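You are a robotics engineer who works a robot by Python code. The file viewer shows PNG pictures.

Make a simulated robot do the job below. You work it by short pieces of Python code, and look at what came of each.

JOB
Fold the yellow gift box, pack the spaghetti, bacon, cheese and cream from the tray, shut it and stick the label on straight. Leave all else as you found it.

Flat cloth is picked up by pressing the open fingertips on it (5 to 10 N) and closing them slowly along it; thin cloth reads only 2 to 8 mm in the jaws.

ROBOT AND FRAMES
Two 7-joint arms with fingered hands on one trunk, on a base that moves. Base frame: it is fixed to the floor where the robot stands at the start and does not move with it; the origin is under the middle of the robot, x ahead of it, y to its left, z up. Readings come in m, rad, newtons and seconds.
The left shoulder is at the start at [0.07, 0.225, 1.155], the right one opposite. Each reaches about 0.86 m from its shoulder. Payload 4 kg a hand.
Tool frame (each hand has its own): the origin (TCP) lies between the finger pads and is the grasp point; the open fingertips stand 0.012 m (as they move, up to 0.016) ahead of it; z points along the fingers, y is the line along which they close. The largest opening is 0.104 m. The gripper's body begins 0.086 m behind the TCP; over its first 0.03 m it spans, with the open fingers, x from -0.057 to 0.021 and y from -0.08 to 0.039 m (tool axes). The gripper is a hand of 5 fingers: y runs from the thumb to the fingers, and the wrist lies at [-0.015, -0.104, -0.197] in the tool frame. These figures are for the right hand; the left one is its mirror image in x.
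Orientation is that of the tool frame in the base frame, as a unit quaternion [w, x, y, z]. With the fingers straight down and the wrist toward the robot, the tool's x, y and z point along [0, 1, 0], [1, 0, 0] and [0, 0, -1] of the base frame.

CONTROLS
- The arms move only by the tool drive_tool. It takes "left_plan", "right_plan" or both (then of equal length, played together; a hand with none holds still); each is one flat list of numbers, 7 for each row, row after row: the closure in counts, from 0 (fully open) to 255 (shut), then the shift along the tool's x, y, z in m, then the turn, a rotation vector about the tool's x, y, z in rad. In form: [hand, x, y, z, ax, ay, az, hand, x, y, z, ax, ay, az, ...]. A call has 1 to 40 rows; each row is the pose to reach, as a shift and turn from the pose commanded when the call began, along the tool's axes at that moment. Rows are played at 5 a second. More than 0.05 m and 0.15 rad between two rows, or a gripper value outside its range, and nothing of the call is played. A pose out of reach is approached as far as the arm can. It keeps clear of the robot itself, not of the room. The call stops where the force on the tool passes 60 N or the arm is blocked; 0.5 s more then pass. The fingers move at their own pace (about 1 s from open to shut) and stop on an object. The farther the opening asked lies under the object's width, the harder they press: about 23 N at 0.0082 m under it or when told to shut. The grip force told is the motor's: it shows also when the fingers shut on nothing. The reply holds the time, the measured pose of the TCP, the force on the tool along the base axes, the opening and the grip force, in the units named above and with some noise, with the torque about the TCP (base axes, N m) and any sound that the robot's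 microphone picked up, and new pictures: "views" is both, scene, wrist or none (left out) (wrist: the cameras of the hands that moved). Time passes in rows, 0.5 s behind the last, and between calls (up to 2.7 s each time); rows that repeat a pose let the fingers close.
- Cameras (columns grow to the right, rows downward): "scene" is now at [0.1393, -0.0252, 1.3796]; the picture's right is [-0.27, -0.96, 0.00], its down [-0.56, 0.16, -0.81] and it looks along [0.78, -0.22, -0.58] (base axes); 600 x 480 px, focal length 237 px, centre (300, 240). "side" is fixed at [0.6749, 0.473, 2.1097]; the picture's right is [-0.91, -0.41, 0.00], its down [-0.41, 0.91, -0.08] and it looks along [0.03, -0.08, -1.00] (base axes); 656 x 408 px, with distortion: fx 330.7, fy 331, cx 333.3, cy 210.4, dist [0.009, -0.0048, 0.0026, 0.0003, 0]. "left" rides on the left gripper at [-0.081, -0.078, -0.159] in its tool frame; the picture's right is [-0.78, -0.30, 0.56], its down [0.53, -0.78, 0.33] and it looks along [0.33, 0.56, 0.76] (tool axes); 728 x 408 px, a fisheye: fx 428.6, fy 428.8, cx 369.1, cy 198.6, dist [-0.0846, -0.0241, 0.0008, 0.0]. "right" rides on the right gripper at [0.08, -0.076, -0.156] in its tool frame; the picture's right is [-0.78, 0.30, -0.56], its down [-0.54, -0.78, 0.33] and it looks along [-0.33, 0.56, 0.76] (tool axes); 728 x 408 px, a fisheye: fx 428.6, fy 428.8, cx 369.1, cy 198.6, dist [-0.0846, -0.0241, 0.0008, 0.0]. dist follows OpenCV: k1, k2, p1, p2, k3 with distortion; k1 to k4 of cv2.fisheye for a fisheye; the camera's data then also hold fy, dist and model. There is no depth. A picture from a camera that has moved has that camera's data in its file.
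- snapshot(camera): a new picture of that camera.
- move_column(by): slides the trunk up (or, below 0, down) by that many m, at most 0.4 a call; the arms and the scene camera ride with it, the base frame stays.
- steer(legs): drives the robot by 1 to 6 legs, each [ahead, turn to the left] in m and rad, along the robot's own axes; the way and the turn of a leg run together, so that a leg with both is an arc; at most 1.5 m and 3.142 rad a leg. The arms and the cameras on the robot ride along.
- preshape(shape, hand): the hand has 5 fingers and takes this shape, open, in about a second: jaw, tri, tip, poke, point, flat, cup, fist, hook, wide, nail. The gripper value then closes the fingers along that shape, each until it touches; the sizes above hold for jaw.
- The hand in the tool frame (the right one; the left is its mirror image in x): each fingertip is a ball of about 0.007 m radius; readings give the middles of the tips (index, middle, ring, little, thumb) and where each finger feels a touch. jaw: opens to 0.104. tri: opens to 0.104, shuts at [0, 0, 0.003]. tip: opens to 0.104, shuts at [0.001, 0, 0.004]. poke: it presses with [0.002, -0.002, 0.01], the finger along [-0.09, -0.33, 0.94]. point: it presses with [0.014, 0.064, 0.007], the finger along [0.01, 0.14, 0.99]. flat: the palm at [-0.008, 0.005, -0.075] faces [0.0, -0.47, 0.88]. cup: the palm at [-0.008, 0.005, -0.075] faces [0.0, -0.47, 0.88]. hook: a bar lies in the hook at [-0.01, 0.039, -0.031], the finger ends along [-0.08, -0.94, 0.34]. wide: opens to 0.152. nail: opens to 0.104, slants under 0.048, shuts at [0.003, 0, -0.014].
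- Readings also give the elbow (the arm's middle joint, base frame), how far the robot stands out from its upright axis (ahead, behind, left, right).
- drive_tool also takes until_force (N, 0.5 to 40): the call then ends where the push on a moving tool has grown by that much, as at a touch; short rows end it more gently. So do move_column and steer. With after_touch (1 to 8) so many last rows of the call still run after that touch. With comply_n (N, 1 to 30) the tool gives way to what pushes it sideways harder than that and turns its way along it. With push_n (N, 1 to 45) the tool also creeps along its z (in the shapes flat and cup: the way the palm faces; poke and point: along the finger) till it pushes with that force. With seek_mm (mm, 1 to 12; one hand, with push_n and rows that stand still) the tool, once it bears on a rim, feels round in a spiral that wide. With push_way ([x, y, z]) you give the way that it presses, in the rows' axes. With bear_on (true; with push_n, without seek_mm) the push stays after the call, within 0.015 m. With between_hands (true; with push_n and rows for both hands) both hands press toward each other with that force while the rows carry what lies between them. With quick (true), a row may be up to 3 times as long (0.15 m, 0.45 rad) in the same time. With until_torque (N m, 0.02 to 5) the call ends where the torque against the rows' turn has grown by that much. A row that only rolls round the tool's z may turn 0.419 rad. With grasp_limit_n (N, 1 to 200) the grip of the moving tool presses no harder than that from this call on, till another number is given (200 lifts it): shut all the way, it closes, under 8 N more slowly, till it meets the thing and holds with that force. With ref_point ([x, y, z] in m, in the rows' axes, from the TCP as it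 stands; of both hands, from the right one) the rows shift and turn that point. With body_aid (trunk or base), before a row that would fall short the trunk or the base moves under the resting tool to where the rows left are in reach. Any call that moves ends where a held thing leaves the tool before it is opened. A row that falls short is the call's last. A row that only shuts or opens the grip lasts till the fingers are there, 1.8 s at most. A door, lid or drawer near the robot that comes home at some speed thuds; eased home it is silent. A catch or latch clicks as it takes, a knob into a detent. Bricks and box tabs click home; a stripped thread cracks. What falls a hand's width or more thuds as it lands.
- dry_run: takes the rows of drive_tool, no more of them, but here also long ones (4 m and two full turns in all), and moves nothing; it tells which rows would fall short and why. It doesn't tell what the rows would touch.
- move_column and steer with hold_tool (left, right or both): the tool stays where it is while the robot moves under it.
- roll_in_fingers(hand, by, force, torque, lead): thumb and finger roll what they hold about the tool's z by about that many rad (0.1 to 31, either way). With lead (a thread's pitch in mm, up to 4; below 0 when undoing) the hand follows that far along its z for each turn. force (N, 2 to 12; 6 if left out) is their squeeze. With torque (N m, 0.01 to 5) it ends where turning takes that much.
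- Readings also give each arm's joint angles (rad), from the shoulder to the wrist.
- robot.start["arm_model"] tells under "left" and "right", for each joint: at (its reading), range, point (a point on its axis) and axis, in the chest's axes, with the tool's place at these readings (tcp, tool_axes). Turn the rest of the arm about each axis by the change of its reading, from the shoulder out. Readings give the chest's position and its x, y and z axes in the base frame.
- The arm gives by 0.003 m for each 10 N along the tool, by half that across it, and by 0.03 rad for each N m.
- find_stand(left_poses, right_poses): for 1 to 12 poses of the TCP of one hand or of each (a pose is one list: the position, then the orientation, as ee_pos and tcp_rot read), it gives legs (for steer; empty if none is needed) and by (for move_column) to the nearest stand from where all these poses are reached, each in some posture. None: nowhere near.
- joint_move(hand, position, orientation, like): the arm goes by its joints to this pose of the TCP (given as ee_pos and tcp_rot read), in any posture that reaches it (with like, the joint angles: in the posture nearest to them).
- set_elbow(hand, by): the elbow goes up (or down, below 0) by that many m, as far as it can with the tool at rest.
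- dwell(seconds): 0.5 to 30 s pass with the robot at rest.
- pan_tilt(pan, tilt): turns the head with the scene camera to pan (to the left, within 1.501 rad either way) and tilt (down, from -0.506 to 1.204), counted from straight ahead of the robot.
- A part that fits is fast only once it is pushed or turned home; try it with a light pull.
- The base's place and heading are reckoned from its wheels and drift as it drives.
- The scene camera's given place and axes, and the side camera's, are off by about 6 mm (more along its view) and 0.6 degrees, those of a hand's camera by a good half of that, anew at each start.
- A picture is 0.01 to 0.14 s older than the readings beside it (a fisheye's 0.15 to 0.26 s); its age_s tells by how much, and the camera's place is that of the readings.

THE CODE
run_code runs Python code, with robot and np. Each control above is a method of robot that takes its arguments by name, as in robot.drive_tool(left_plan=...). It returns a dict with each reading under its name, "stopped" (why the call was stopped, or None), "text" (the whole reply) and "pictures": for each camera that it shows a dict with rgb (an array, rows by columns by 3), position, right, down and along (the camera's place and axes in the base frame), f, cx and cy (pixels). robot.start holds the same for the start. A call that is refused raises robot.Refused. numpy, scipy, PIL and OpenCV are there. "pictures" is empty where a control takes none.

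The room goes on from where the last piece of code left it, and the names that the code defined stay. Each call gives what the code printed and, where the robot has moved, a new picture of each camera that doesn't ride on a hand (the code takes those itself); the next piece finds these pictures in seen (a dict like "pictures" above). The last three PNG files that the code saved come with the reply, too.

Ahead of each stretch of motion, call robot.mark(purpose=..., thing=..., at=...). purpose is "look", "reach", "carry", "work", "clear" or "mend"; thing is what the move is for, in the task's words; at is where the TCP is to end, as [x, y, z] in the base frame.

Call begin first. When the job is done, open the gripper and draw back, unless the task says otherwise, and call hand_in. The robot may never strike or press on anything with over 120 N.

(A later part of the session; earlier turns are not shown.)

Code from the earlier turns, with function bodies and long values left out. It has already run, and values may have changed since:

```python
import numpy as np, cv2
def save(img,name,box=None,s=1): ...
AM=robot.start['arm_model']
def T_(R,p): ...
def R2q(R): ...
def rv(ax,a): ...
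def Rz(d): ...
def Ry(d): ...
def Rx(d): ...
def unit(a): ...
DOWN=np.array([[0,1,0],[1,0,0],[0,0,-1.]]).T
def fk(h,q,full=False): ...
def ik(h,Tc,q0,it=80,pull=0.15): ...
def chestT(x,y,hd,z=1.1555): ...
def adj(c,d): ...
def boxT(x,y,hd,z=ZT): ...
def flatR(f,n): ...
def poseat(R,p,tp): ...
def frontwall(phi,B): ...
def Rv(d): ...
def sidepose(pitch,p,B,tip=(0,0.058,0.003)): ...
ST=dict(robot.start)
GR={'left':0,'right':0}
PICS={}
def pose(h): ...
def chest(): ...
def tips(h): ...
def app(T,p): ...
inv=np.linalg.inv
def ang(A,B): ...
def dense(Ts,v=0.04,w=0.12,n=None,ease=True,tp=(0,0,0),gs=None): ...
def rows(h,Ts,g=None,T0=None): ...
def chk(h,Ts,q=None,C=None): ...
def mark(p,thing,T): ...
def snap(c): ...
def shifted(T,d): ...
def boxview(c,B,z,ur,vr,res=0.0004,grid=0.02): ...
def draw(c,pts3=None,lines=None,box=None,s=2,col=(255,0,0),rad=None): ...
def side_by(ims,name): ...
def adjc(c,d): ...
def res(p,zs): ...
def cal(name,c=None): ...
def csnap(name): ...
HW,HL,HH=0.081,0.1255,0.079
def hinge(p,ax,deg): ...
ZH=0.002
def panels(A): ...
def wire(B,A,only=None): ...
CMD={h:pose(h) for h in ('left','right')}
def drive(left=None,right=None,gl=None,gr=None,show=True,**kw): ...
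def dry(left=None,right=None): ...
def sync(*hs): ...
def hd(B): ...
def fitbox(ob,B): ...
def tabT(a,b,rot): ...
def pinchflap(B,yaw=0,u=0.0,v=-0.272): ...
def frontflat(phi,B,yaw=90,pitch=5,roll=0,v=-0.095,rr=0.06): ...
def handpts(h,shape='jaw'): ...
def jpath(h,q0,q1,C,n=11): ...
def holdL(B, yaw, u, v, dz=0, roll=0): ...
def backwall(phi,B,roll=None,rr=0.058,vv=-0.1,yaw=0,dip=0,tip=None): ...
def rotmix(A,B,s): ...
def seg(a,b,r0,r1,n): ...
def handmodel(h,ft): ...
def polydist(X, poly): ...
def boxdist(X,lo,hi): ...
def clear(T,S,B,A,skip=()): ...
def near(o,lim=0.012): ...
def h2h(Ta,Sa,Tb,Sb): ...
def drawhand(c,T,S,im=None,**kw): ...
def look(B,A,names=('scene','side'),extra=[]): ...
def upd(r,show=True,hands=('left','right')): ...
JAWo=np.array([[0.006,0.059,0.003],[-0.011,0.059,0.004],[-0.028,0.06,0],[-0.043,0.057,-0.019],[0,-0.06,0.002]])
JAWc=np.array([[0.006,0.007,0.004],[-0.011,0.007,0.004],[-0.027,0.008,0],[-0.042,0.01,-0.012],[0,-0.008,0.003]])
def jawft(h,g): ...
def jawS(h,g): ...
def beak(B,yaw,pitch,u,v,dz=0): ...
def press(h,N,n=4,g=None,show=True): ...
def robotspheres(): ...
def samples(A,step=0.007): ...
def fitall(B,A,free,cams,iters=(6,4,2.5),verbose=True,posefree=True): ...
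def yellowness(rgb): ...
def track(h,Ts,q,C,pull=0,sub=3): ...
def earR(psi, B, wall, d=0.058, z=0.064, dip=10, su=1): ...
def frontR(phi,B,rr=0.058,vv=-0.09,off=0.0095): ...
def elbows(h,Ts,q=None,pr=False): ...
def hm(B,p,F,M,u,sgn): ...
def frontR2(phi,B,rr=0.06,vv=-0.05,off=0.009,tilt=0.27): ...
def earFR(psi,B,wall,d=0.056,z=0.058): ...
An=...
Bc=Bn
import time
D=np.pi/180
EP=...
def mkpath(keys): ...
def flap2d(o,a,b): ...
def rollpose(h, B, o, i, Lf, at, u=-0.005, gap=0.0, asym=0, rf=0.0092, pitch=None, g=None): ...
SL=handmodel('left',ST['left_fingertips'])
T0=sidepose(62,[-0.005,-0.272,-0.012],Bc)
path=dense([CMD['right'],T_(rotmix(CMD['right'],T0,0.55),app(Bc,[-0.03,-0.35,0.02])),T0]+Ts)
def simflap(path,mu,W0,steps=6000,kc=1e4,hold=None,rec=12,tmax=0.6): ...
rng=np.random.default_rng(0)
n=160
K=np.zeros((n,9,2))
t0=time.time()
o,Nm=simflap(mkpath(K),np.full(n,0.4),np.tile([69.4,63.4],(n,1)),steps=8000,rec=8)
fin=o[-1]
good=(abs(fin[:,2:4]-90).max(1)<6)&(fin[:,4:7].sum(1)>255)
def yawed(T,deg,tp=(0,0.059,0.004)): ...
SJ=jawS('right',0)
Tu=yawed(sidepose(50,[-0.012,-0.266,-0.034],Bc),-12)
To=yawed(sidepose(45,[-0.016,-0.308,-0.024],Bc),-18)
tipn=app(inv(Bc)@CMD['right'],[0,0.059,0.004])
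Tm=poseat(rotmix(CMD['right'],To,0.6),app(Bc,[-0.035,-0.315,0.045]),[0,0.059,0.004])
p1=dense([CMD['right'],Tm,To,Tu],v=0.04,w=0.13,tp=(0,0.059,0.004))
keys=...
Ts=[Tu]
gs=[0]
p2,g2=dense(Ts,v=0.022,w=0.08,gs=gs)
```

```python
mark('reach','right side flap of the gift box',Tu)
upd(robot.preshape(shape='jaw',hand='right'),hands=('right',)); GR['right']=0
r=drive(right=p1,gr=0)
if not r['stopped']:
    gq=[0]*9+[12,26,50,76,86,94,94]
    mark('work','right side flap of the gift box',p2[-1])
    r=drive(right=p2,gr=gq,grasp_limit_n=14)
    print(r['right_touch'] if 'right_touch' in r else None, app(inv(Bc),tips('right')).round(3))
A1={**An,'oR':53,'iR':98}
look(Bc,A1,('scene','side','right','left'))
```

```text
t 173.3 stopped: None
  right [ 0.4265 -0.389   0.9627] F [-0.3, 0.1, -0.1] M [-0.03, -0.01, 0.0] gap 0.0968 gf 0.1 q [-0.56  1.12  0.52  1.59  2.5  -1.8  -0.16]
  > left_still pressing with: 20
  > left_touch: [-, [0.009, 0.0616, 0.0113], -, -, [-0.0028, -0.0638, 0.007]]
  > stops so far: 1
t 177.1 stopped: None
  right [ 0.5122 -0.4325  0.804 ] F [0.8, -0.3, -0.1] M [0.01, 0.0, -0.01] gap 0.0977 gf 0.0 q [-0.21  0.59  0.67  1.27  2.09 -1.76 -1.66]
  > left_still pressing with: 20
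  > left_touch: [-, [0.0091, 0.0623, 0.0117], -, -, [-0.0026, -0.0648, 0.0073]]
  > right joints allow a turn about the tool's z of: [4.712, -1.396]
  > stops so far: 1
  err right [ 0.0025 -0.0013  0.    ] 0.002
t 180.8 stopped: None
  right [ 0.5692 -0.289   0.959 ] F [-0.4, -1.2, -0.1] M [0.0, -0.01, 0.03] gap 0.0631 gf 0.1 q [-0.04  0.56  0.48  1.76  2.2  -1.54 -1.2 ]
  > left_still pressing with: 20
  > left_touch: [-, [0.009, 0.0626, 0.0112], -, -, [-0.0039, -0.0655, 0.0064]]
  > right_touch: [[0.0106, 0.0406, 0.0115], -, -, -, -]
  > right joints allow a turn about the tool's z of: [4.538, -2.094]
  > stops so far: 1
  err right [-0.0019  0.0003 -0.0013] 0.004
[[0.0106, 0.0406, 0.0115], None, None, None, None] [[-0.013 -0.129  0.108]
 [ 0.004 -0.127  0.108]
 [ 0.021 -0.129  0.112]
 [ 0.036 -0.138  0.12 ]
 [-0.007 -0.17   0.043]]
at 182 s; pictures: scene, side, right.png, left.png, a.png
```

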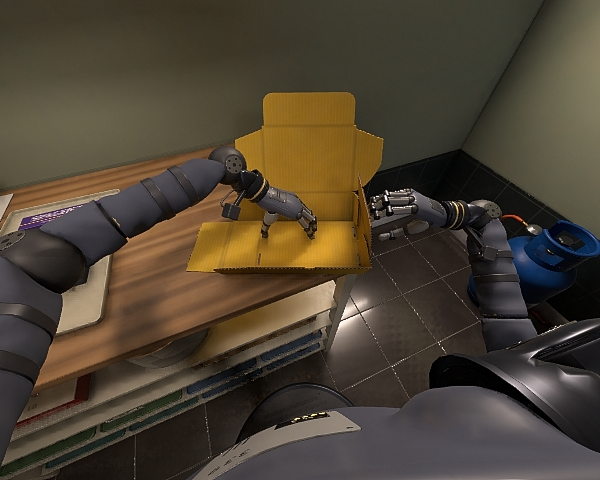

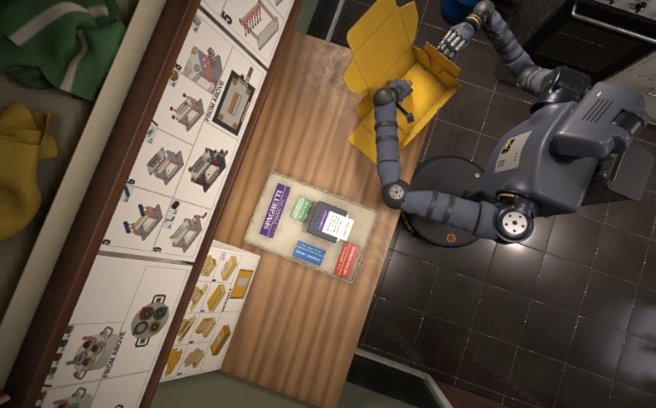

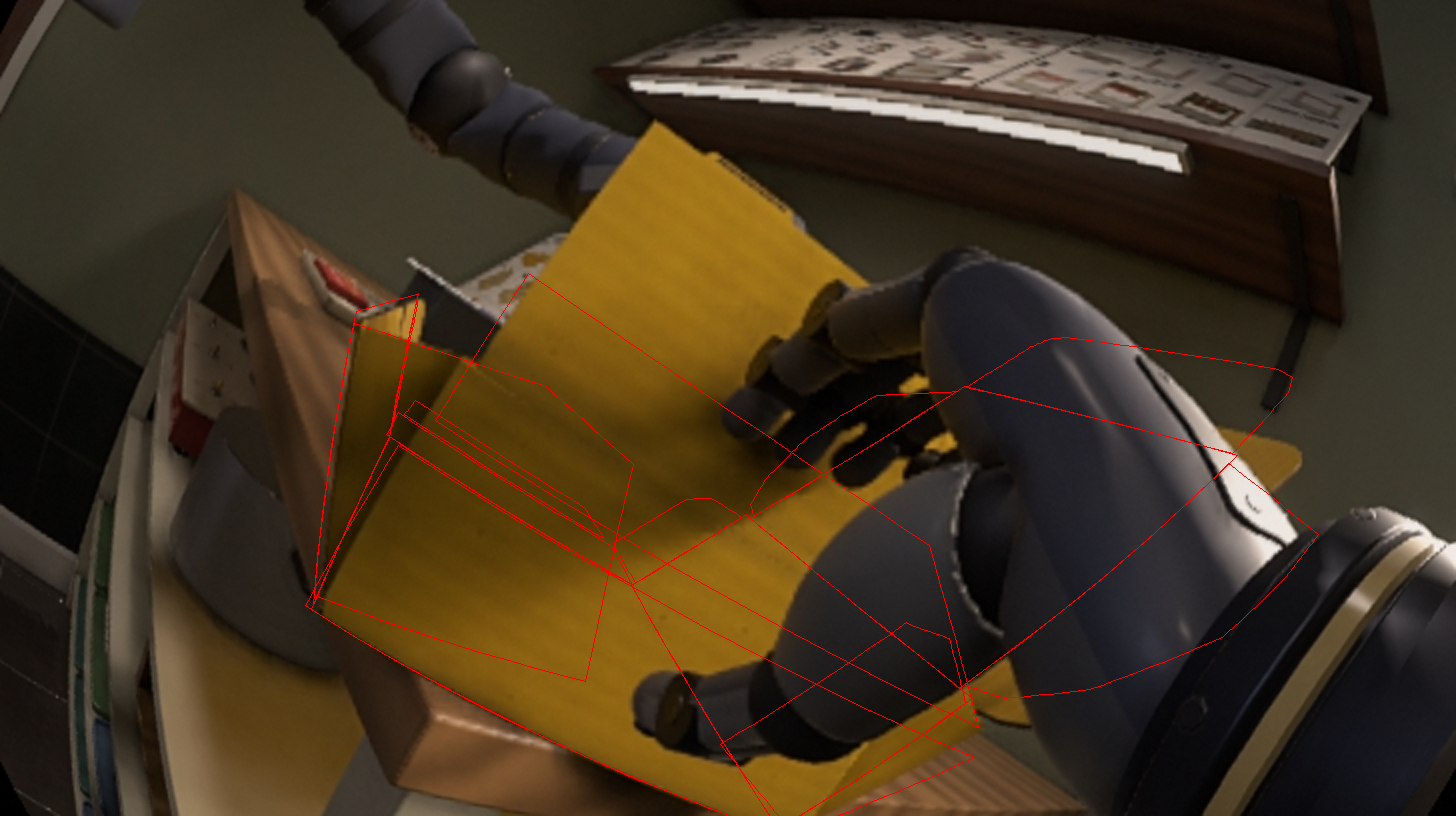

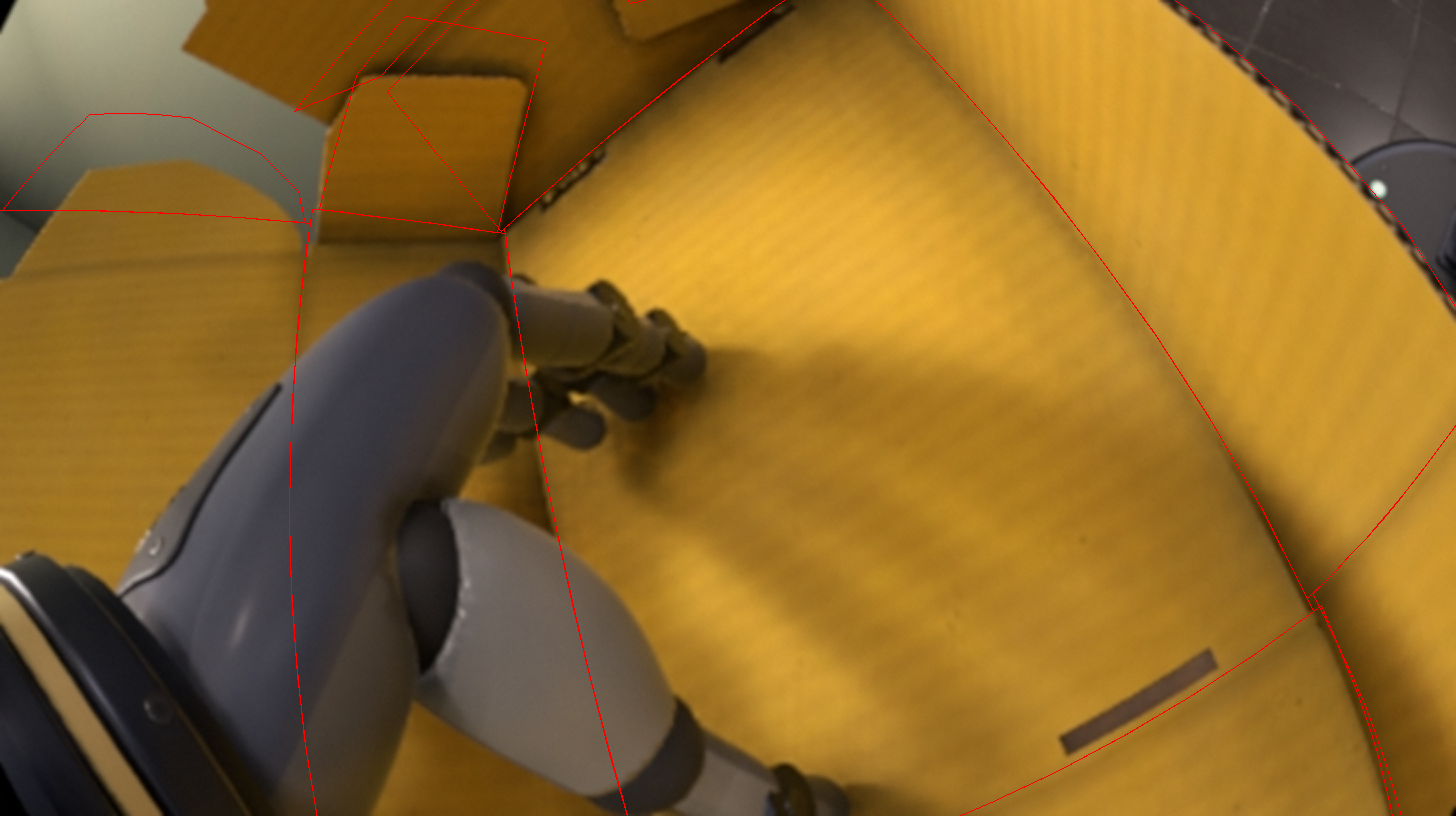

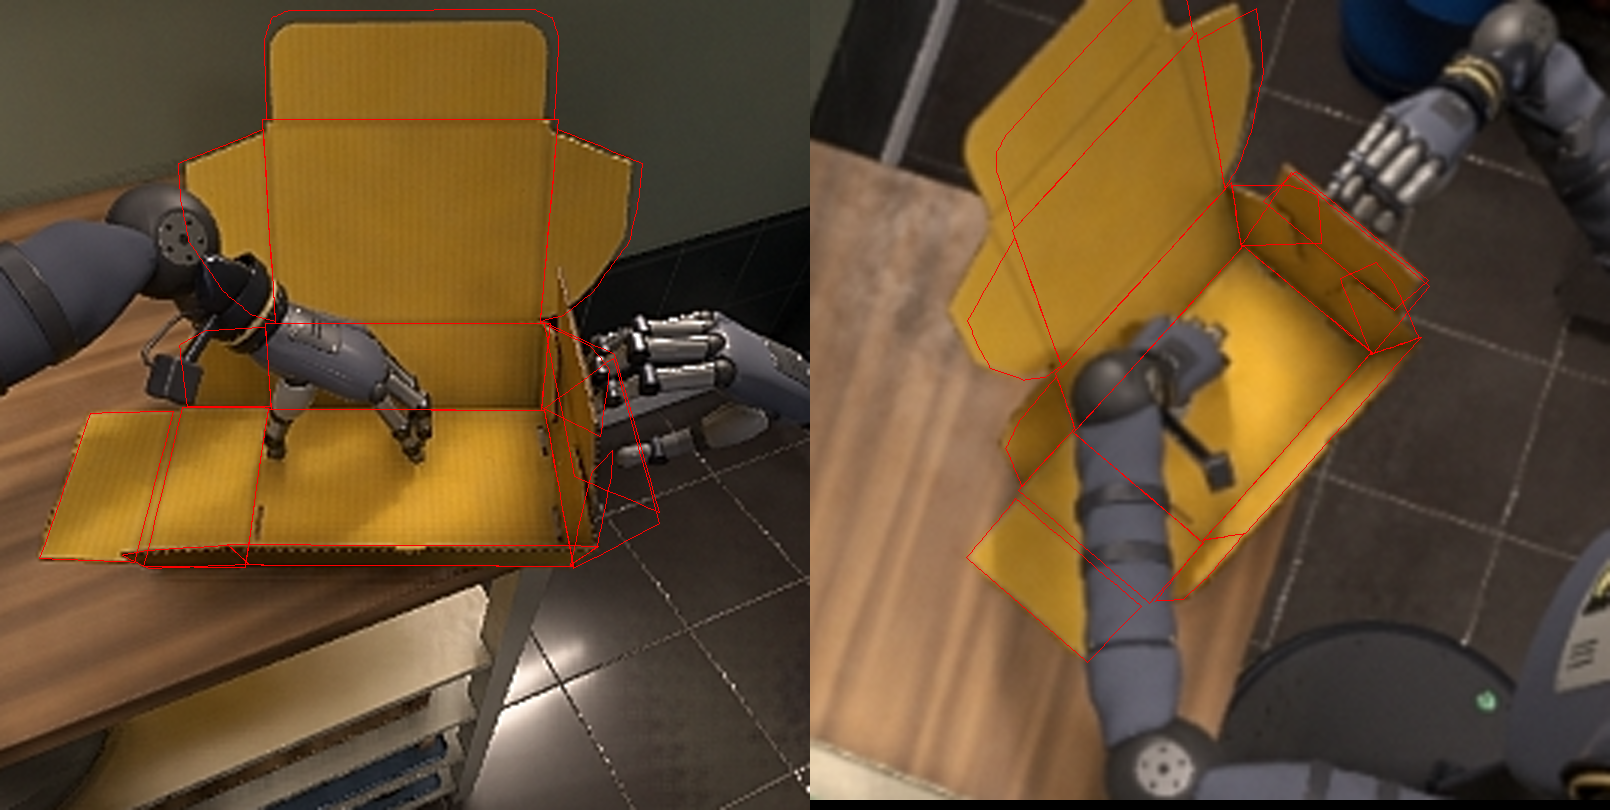

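```python
cams=[cal(n,PICS[n]) for n in ('scene','side','right','left')]
A0_={**An,'oR':82,'iR':12,'B':57,'F':67,'eBR':85,'eFR':85}
B2,A2=fitall(Bc,A0_,['oR','iR','B','F','lid'],cams)
look(B2,A2,('scene','side','right','left'))
print(ST['right_ft_force'],ST['right_torque'])
```

```text
fit [  0.6236  -0.1476 -17.3729] {'oR': (90.9, 0.8), 'iR': (10.8, 1.6), 'B': (57.2, 0.6), 'F': (70.0, 0.3), 'lid': (-2.6, 0.8)} n [156, 209, 134, 49] med 1.15
[-0.4, -1.2, -0.1] [0.0, -0.01, 0.03]
at 185 s; pictures: right.png, left.png, a.png
```

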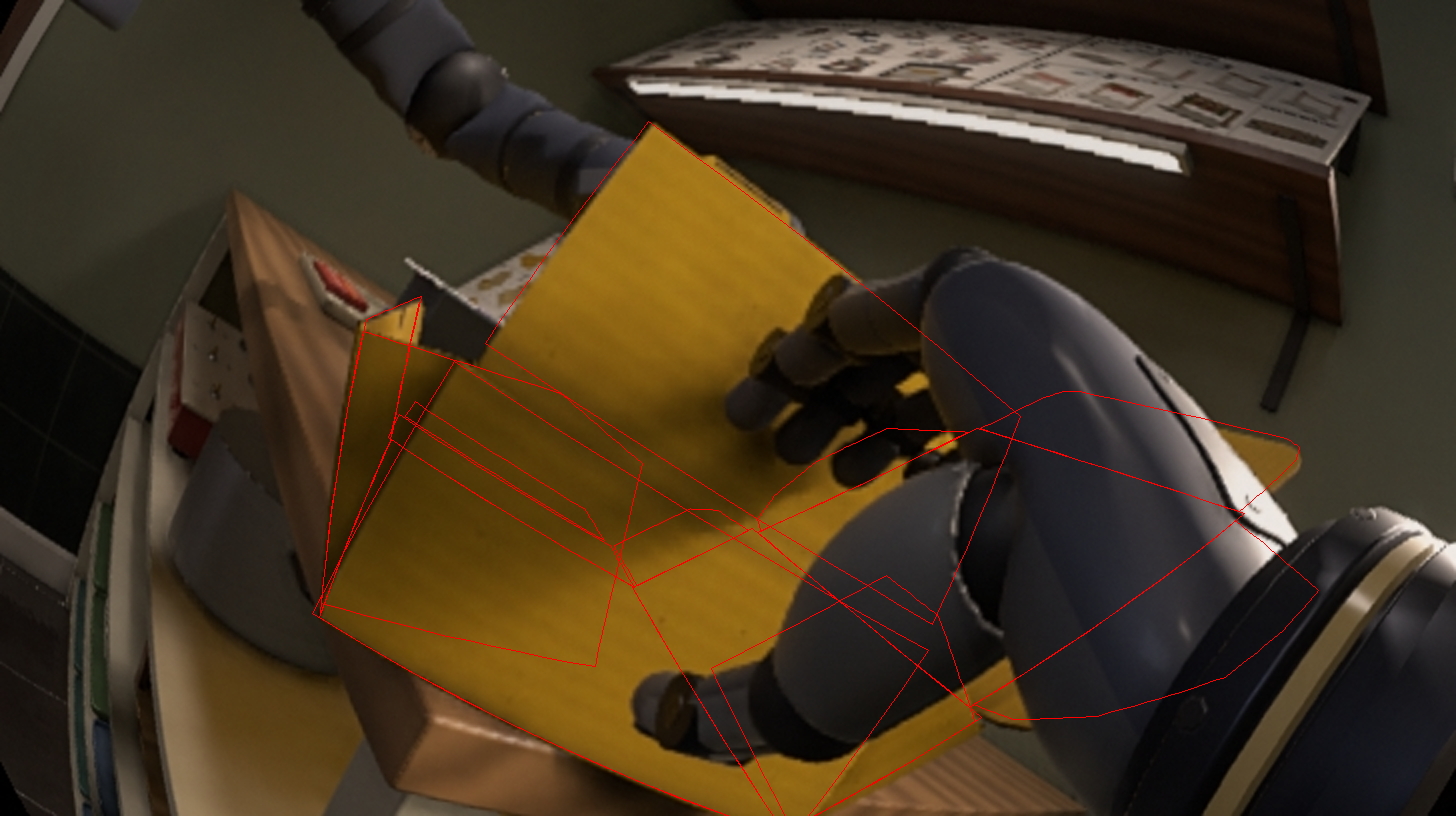

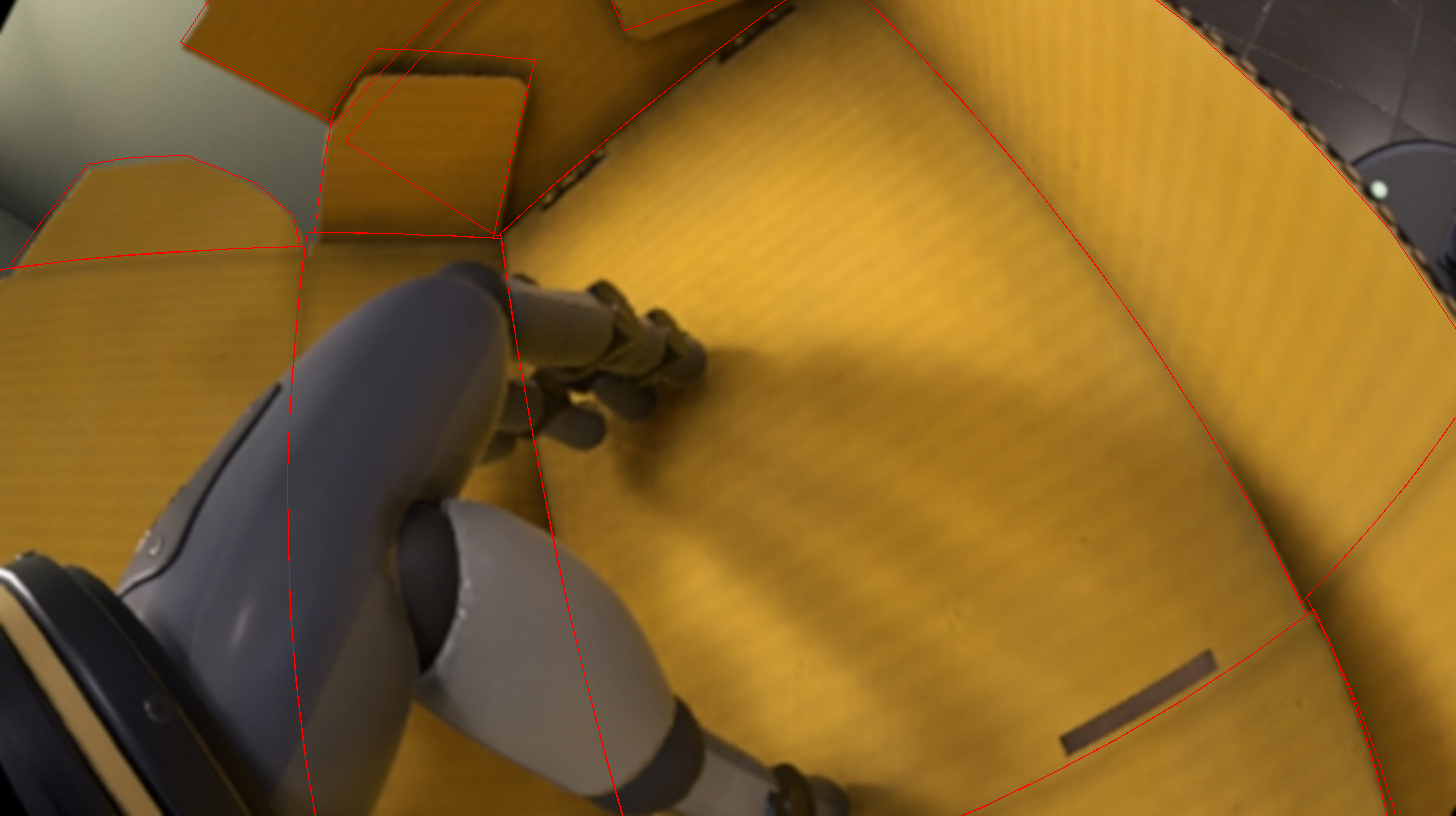

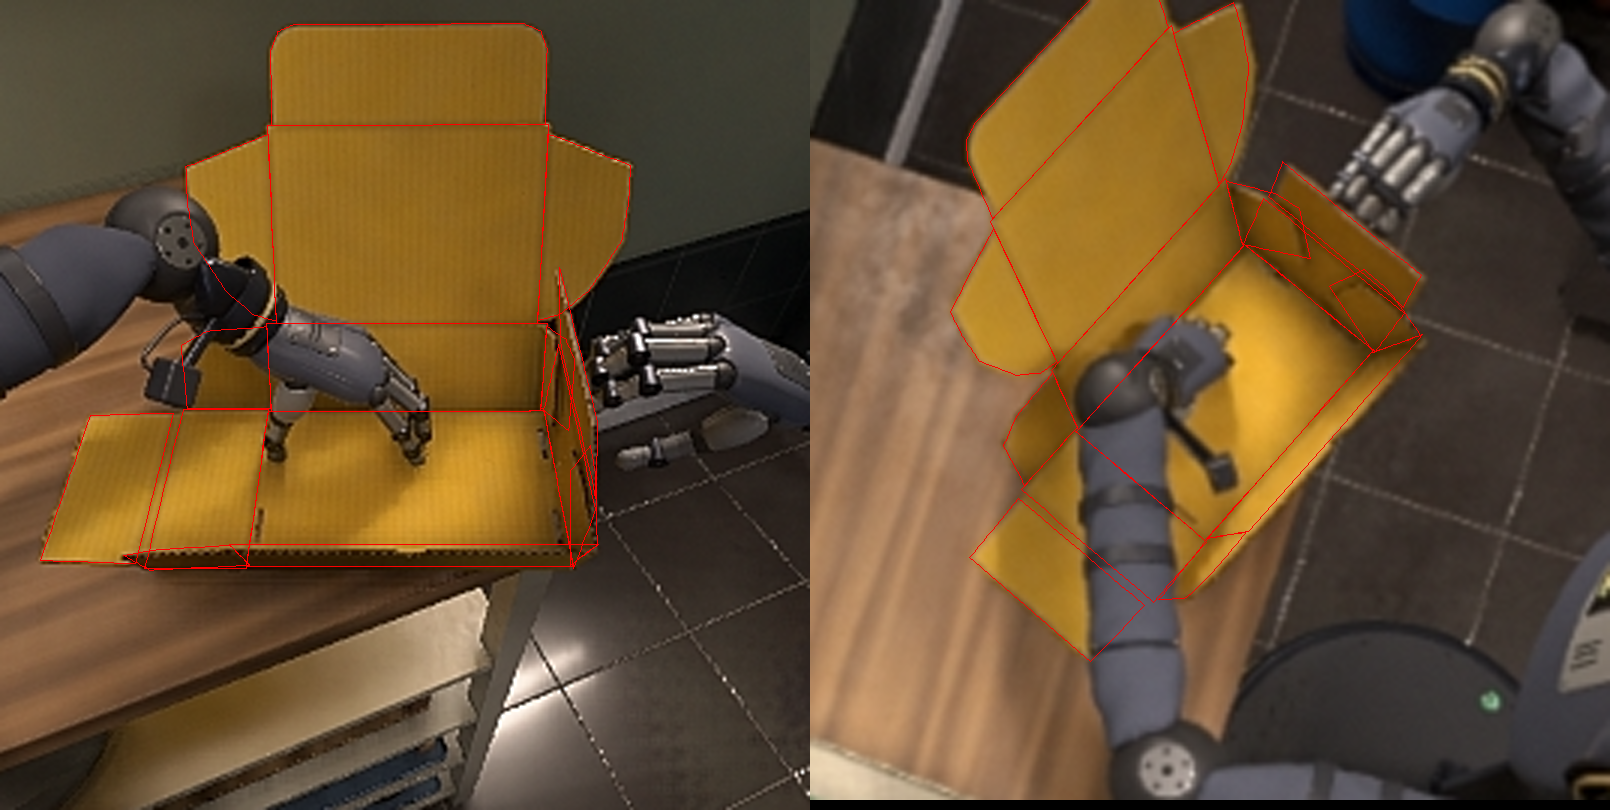

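```python
r=upd(robot.dwell(seconds=1.0))
print(Bc[:3,:3].T@np.array(r['right_ft_force']),Bc[:3,:3].T@np.array(r['right_torque']))
print(app(inv(Bc),tips('right')).round(4)); print(np.array(ST['right_fingertips']))
c=cal('left',PICS['left']); save(c['rgb'],'l.png',box=(60,0,420,140),s=4)
```

```text
t 188.3 stopped: None
  left [ 0.6619 -0.105   0.8915] F [1.1, 2.4, 20.0] M [-0.34, 0.0, 0.06] gap 0.092 gf 0.1 q [ 1.37  0.17 -1.49  1.29  1.88 -1.1  -0.9 ]
  right [ 0.5692 -0.2889  0.9595] F [-1.1, -1.7, 0.4] M [0.06, -0.05, 0.02] gap 0.0671 gf 0.2 q [-0.04  0.56  0.48  1.76  2.2  -1.54 -1.2 ]
  > left_mean force: [1.19, 1.96, 20.13]
  > left_still pressing with: 20
  > left_touch: [-, [0.0095, 0.0625, 0.0112], -, -, [-0.0031, -0.0652, 0.0068]]
  > right_mean force: [0.25, -1.23, -0.03]
  > right_touch: [[0.0096, 0.0428, 0.0122], -, -, -, -]
  > stops so far: 1
[-0.5329 -1.9535  0.4   ] [ 0.0723 -0.0295  0.02  ]
[[-0.0134 -0.1265  0.1102]
 [ 0.0044 -0.126   0.11  ]
 [ 0.0208 -0.1294  0.1127]
 [ 0.0359 -0.1381  0.1207]
 [-0.0069 -0.1706  0.0432]]
[[ 0.0063  0.0395  0.0039]
 [-0.0115  0.0395  0.0044]
 [-0.0279  0.0399  0.0001]
 [-0.043   0.0419 -0.0116]
 [ 0.0002 -0.0407  0.0028]]
at 188 s; pictures: scene, side, l.png
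```

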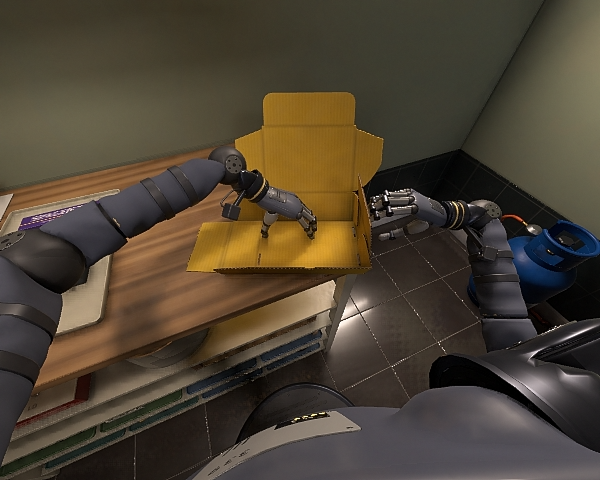

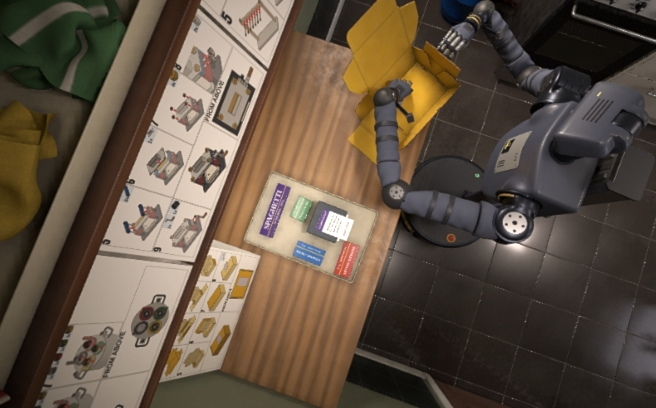

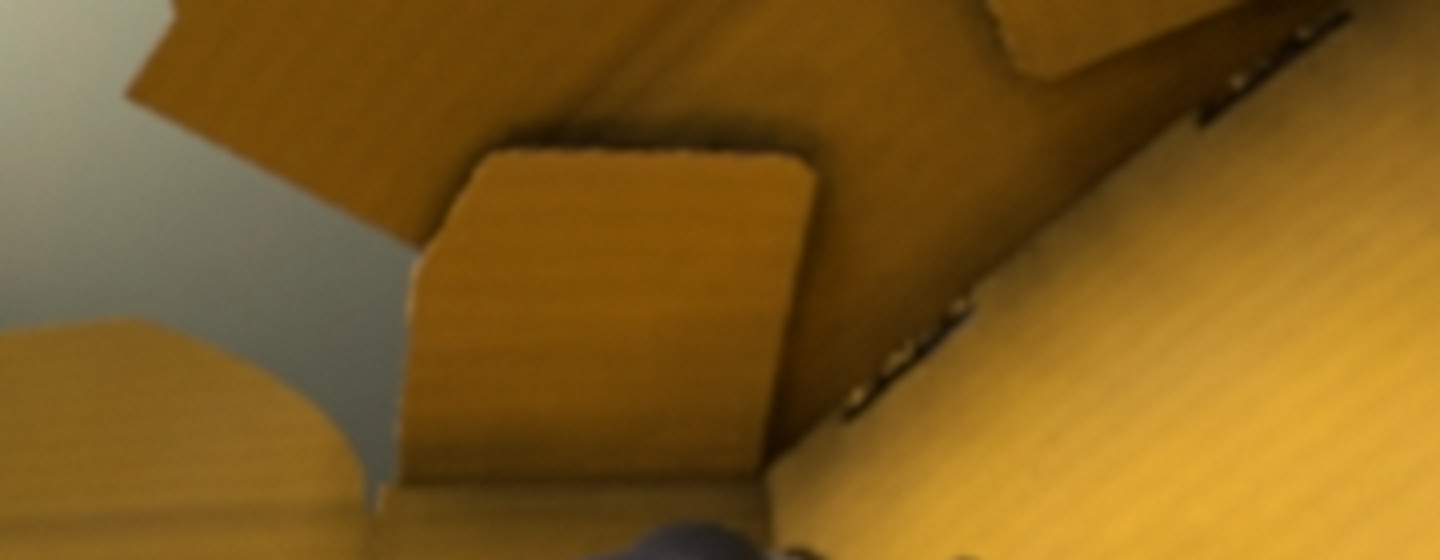

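```python
def simflap(path,mu,W0,steps=6000,kc=1e4,hold=None,rec=12,tmax=0.6,q0=(88,92,90,5.5,5.5),restB=72):
    n=len(mu); q=np.zeros((n,7)); q[:,:2]=W0*D; q[:,2:]=np.array(q0)*D
    rest=np.zeros((n,7)); rest[:,:4]=np.array([74,restB,70,60])*D
    k=np.array([.23,.23,.055,.055,.156,.15,.15]); fr=k*4.5*D; Y=np.array([61,61,61,61,40,40,40])*D
    m=np.array([.09**2,.09**2,.07**2,.07**2,.09**2,.04**2,.04**2])*kc*4; c=2*np.sqrt(m*k)*0.6
    E=EP[[2,3,4,6]]; v=np.zeros((n,7)); ft=np.zeros((n,2,len(E),3,2)); t_,s_=E.T; out=[]; Ls=np.array([0.078,0.008,0.0745]); hw=np.array([0.083,0.080,0.079]); Nmax=np.zeros(n)
    for it in range(steps):
        s=it/(steps-1); oc,pc=path(s)
        W=q[:,:2,None]; e=q[:,2:4,None]; cW,sW,ce,se=np.cos(W),np.sin(W),np.cos(e),np.sin(e)
        U=s_*cW-t_*se*sW; Z=s_*sW+t_*se*cW; Wd=0.0034-t_*ce+0*Z
        JW=np.stack([-Z,0*Z,U],-1); Je=np.stack([-t_*ce*sW,t_*se+0*Z,t_*ce*cW],-1)
        an=np.cumsum(q[:,4:],1); d=np.stack([-np.cos(an),np.sin(an)],-1); P0=np.cumsum(d*Ls[None,:,None],1)-d*Ls[None,:,None]
        X=np.stack([Wd,Z],-1)[:,:,:,None,:]; rel=X-P0[:,None,None]; dd=d[:,None,None]; al=(rel*dd).sum(-1); nn=np.stack([dd[...,1],-dd[...,0]],-1); h=(rel*nn).sum(-1)
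        act=(al>-0.002)&(al<Ls+0.002)&(h>-0.006)&((0.081+U)[...,None]<hw)
        N=np.where(act,np.maximum(0.0034-h,0),0)*kc*min(1,(it+1)/300)**2
        Ve=JW*v[:,:2,None,None]+Je*v[:,2:4,None,None]
        Jf=np.stack([rel[...,1],-rel[...,0]],-1); Vf=np.cumsum(Jf*v[:,None,None,4:,None],3)
        vt=np.stack([Ve[...,0][...,None]+0*al,((Ve[...,None,1:]-Vf)*dd).sum(-1)],-1)
        ft-=kc*0.5*vt; mag=np.linalg.norm(ft,axis=-1); lim=mu[:,None,None,None]*N; ft*=np.minimum(1,lim/(mag+1e-12))[...,None]
        F2=N[...,None]*nn+ft[...,1:]*dd; F3=np.concatenate([ft[...,:1],F2],-1).sum(3)
        tau=np.zeros((n,7)); tau[:,:2]=(F3*JW).sum((2,3)); tau[:,2:4]=(F3*Je).sum((2,3))
        Fc=np.cumsum(F2[:,:,:,::-1],3)[:,:,:,::-1]; tau[:,4:]=-(Fc*Jf).sum((1,2,4))
        rest=np.clip(rest,q-Y,q+Y); tau-=k*(q-rest); tau[:,1]-=0.059*np.cos(q[:,1]); tau[:,0]-=0.004*np.cos(q[:,0])
        if hold is not None: tau[:,:2]+=hold*np.maximum(89*D-q[:,:2],0)*3
        tp=np.clip(5*(pc*D-an[:,2]),0,tmax); tau[:,4]+=np.clip(8*(oc*D-q[:,4]),-0.6,1.5)+tp; tau[:,5:]+=tp[:,None]
        vv=v+(tau-c*v)/m; v=np.sign(vv)*np.maximum(abs(vv)-fr/m,0); q=q+v
        q[:,5:]=np.clip(q[:,5:],-0.3,135*D)
        Nmax=np.maximum(Nmax,N.sum((2,3)).max(1))
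        if it%(steps//rec)==0 or it==steps-1: out.append(np.c_[q/D,N.sum((2,3)),tp])
    return np.array(out),Nmax
paths={
 'low':[(90,101),(62,110),(55,140),(55,160),(70,168),(90,172),(98,178),(90,192),(85,225),(90,265),(90,265)],
 'mid':[(90,101),(72,115),(68,145),(70,165),(75,175),(85,180),(90,190),(85,205),(85,225),(90,265),(90,265)],
 'up':[(90,101),(88,120),(88,145),(88,165),(88,175),(88,185),(88,195),(88,205),(88,225),(90,265),(90,265)],
 'wig':[(90,101),(62,115),(55,155),(95,165),(60,165),(97,172),(65,178),(97,185),(88,225),(90,265),(90,265)],
}
cases=[(p,mu,W,hd_) for p in paths for mu,W,hd_ in ((0.2,(70,57),(0,0)),(0.3,(70,57),(0,0)),(0.4,(70,57),(0,0)),(0.4,(70,57),(0,1)),(0.4,(70,57),(1,1)))]
t0=time.time()
o,Nm=simflap(mkpath([paths[c_[0]] for c_ in cases]),np.array([c_[1] for c_ in cases]),np.array([c_[2] for c_ in cases]),steps=12000,hold=np.array([c_[3] for c_ in cases]),rec=10)
print(time.time()-t0)
for j,c_ in enumerate(cases): print(c_,o[-1,j].round(0),round(Nm[j]))
for j in (1,2,7): print(cases[j]); print(o[:,j].round(1))
```

```text
14.276187181472778
('low', 0.2, (70, 57), (0, 0)) [ 80.  79.  90.  90.  90.  47. 125.  22.  36.   0.] 37
('low', 0.3, (70, 57), (0, 0)) [ 77.  77.  90.  90.  90.  43. 128.  50.  52.   0.] 52
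('low', 0.4, (70, 57), (0, 0)) [ 75.  71.  95. 109.  92.  22.  70.   2.  30.   1.] 30
('low', 0.4, (70, 57), (0, 1)) [ 78.  88.  90.  90.  90.  52. 121.  41.   0.   0.] 41
('low', 0.4, (70, 57), (1, 1)) [88. 88. 90. 90. 90. 87. 87.  0.  0.  0.] 2
('mid', 0.2, (70, 57), (0, 0)) [ 81.  79.  90.  90.  90.  47. 125.  19.  34.   0.] 34
('mid', 0.3, (70, 57), (0, 0)) [ 76.  73.  95. 116.  92.  25.  70.   1.  23.   1.] 24
('mid', 0.4, (70, 57), (0, 0)) [ 71.  69. 108. 114.  91.  22.  67.  13.  15.   1.] 17
('mid', 0.4, (70, 57), (0, 1)) [ 72.  88. 107.  93.  91.  24.  72.  33.   1.   1.] 33
('mid', 0.4, (70, 57), (1, 1)) [88. 88. 90. 90. 90. 87. 87.  0.  0.  0.] 2
('up', 0.2, (70, 57), (0, 0)) [ 82.  81.  90.  90.  90.  50. 123.  12.  18.   0.] 27
('up', 0.3, (70, 57), (0, 0)) [ 75.  69.  95. 113.  92.  25.  66.   2.  25.   1.] 26
('up', 0.4, (70, 57), (0, 0)) [ 72.  64.  96. 105.  91.  19.  61.   7.  31.   1.] 31
('up', 0.4, (70, 57), (0, 1)) [ 74.  88.  90.  90.  90.  38. 134. 101.   5.   0.] 101
('up', 0.4, (70, 57), (1, 1)) [88. 88. 90. 90. 90. 87. 87.  0.  0.  0.] 2
('wig', 0.2, (70, 57), (0, 0)) [ 82.  81.  90.  90.  90.  50. 123.  11.  17.   0.] 26
('wig', 0.3, (70, 57), (0, 0)) [ 78.  77.  90.  90.  90.  44. 127.  44.  47.   0.] 47
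('wig', 0.4, (70, 57), (0, 0)) [ 78.  77.  90.  90.  90.  43. 128.  45.  46.   0.] 46
('wig', 0.4, (70, 57), (0, 1)) [ 79.  88.  90.  90.  90.  53. 120.  39.   0.   0.] 39
('wig', 0.4, (70, 57), (1, 1)) [88. 88. 90. 90. 90. 87. 87.  0.  0.  0.] 2
('low', 0.3, (70, 57), (0, 0))
[[ 70.   57.   88.   92.   90.    5.5   5.5   0.    0.    0. ]
 [ 70.1  61.2  74.2  64.3  62.4  23.4  23.4   0.    0.    0.1]
 [ 70.1  63.4  74.2  68.   55.8  39.6  43.1   0.    0.7   0.1]
 [ 70.2  68.7  75.3  76.4  56.7  39.6  59.8   2.    4.4   0.3]
 [ 72.6  68.7  85.   92.8  69.9  36.5  59.9   0.7   1.3   0.1]
 [ 74.7  70.4  91.1 102.4  88.9  27.6  54.3   1.1   1.7   0.1]
 [ 75.6  72.7 107.1 114.1  96.1  26.6  54.    2.1   2.8   0.1]
 [ 76.5  76.5  92.4  92.4  89.7  33.   67.9   2.4   2.4   0.1]
 [ 77.1  76.9  86.1  86.1  86.2  36.3 100.3  19.6  21.    0.2]
 [ 77.2  77.   90.1  90.1  89.9  42.8 128.3  49.5  52.    0.3]
 [ 77.2  77.   90.1  90.1  89.9  42.8 128.3  49.6  52.1   0.3]]
('low', 0.4, (70, 57), (0, 0))
[[ 70.   57.   88.   92.   90.    5.5   5.5   0.    0.    0. ]
 [ 70.2  61.2  74.2  64.3  62.4  23.4  23.4   0.    0.    0.1]
 [ 70.2  63.5  74.2  67.7  55.9  39.3  43.3   0.    1.    0.1]
 [ 70.2  68.5  74.8  75.7  56.8  39.3  59.7   1.3   6.3   0.4]
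 [ 71.3  67.5  88.2  95.   69.9  36.7  59.8   0.7   1.1   0.1]
 [ 73.8  68.7  94.1 105.6  88.9  27.7  54.2   1.    1.5   0.1]
 [ 75.   71.2 106.9 117.2  96.   26.4  54.2   3.1   2.6   0.1]
 [ 75.1  70.6  99.6 110.8  92.2  23.   68.9   3.9  28.2   0.6]
 [ 75.1  69.5  88.6 103.7  87.8  23.   70.2   0.2  29.3   0.6]
 [ 75.2  70.5  94.6 109.2  91.6  22.3  70.2   1.8  30.    0.6]
 [ 75.2  70.5  94.6 109.3  91.7  22.3  70.2   1.8  30.    0.6]]
('mid', 0.4, (70, 57), (0, 0))
[[ 70.   57.   88.   92.   90.    5.5   5.5   0.    0.    0. ]
 [ 70.3  61.1  74.3  73.6  72.1  20.8  21.3   0.    0.2   0.1]
 [ 70.3  64.2  74.3  76.2  68.5  36.4  38.7   0.    1.2   0.1]
 [ 70.2  66.4  76.8  81.8  71.5  31.   57.9   5.7  10.7   0.4]
 [ 69.7  66.3  85.5  90.7  77.3  25.7  65.1  10.6  16.6   0.6]
 [ 69.9  67.2  99.3 104.8  86.1  23.4  65.2   9.7  11.6   0.5]
 [ 71.3  69.  108.2 114.   91.5  23.   65.8  12.9  15.1   0.6]
 [ 70.3  67.7 101.3 107.   87.3  23.   66.6  12.3  15.1   0.6]
 [ 70.3  67.7 101.3 106.9  87.3  23.   66.7  12.3  15.1   0.6]
 [ 71.3  69.  108.1 113.9  91.5  22.3  66.7  12.9  15.3   0.6]
 [ 71.3  69.1 108.1 114.   91.5  22.3  66.7  12.9  15.3   0.6]]
at 188 s; pictures: none, as the robot has not moved
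```

```python
Bc=boxT(0.6226,-0.1474,-17.5)
keys=[(87,22,0.048,57,70),(85,36,0.066,55,40),(87,50,0.066,51,40),(88,64,0.065,46,40)]
Ts=[CMD['right']];gs=[94]
for o_,i_,Lf,p_,g_ in keys:
    T,g,p=rollpose('right',Bc,o_,i_,Lf,0.03,pitch=p_,g=g_); Ts.append(T); gs.append(g)
    A_={**A2,'oR':o_,'iR':i_,'eBR':95,'eFR':92}
    print(o_,i_,app(inv(Bc),T[:3,3]).round(3),near(clear(T,jawS('right',g),Bc,A_),0.02),'h2h %.0f'%(1000*h2h(T,jawS('right',g),pose('left'),SL)))
p3,g3=dense(Ts,v=0.014,w=0.06,gs=gs); g3=[80,66,54,40]+[40]*(len(p3)-4); print(len(p3))
Ts=[p3[-1]]
for o_,i_,Lf,p_ in [(89,78,0.064,39),(90,92,0.063,32)]:
    T,g,p=rollpose('right',Bc,o_,i_,Lf,0.03,pitch=p_,g=40); Ts.append(T)
    print(o_,i_,app(inv(Bc),T[:3,3]).round(3),near(clear(T,jawS('right',g),Bc,{**A_,'oR':o_,'iR':i_}),0.02),'h2h %.0f'%(1000*h2h(T,jawS('right',g),pose('left'),SL)))
p4=dense(Ts,v=0.005,w=0.04,ease=False); print(len(p4))
mark('work','right side flap of the gift box',p4[-1])
r=drive(right=p3,gr=g3)
print(app(inv(Bc),tips('right')).round(3))
A3={**A2,'oR':88,'iR':64,'eBR':100,'eFR':95}
cams=[csnap(n) for n in ('scene','side','right','left')]
B3,A3=fitall(Bc,A3,['oR','iR','B','F','lid'],cams)
look(B3,A3,('scene','side','right','left'))
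```

```text
87 22 [-0.005 -0.152  0.103] iR:1(9) h2h 120
85 36 [-0.005 -0.139  0.111] iR:1(9) h2h 114
87 50 [-0.005 -0.121  0.103] iR:0(9) oR:13(36) h2h 94
88 64 [-0.005 -0.111  0.093] iR:0(9) oR:8(36) eFR:18(36) h2h 75
7
89 78 [-0.005 -0.105  0.082] iR:0(9) oR:8(36) eFR:16(36) h2h 58
90 92 [-0.005 -0.103  0.071] iR:0(9) oR:10(36) eFR:17(36) h2h 43
7
t 190.3 stopped: None
  right [ 0.584  -0.2532  0.9657] F [0.0, -1.7, 1.6] M [0.14, -0.03, -0.08] gap 0.0893 gf 0.1 q [ 0.01  0.64  0.36  1.9   2.04 -1.43 -1.06]
  > left_still pressing with: 20
  > left_touch: [-, [0.0085, 0.0616, 0.011], -, -, [-0.0034, -0.0647, 0.0068]]
  > right_touch: [-, [-0.0087, 0.0545, 0.0123], -, -, -]
  > right joints allow a turn about the tool's z of: [3.491, -2.443]
  > stops so far: 1
  err right [-0.0005 -0.0016  0.0005] 0.007
[[-0.011 -0.075  0.128]
 [ 0.006 -0.074  0.129]
 [ 0.023 -0.078  0.131]
 [ 0.038 -0.089  0.143]
 [-0.004 -0.146  0.054]]
fit [  0.6341  -0.1499 -17.5421] {'oR': (101.9, 0.4), 'iR': (38.3, 0.8), 'B': (75.3, 0.4), 'F': (58.2, 0.2), 'lid': (-24.8, 0.5)} n [250, 154, 89, 29] med 0.77
at 193 s; pictures: scene, side, right.png, left.png, a.png
```

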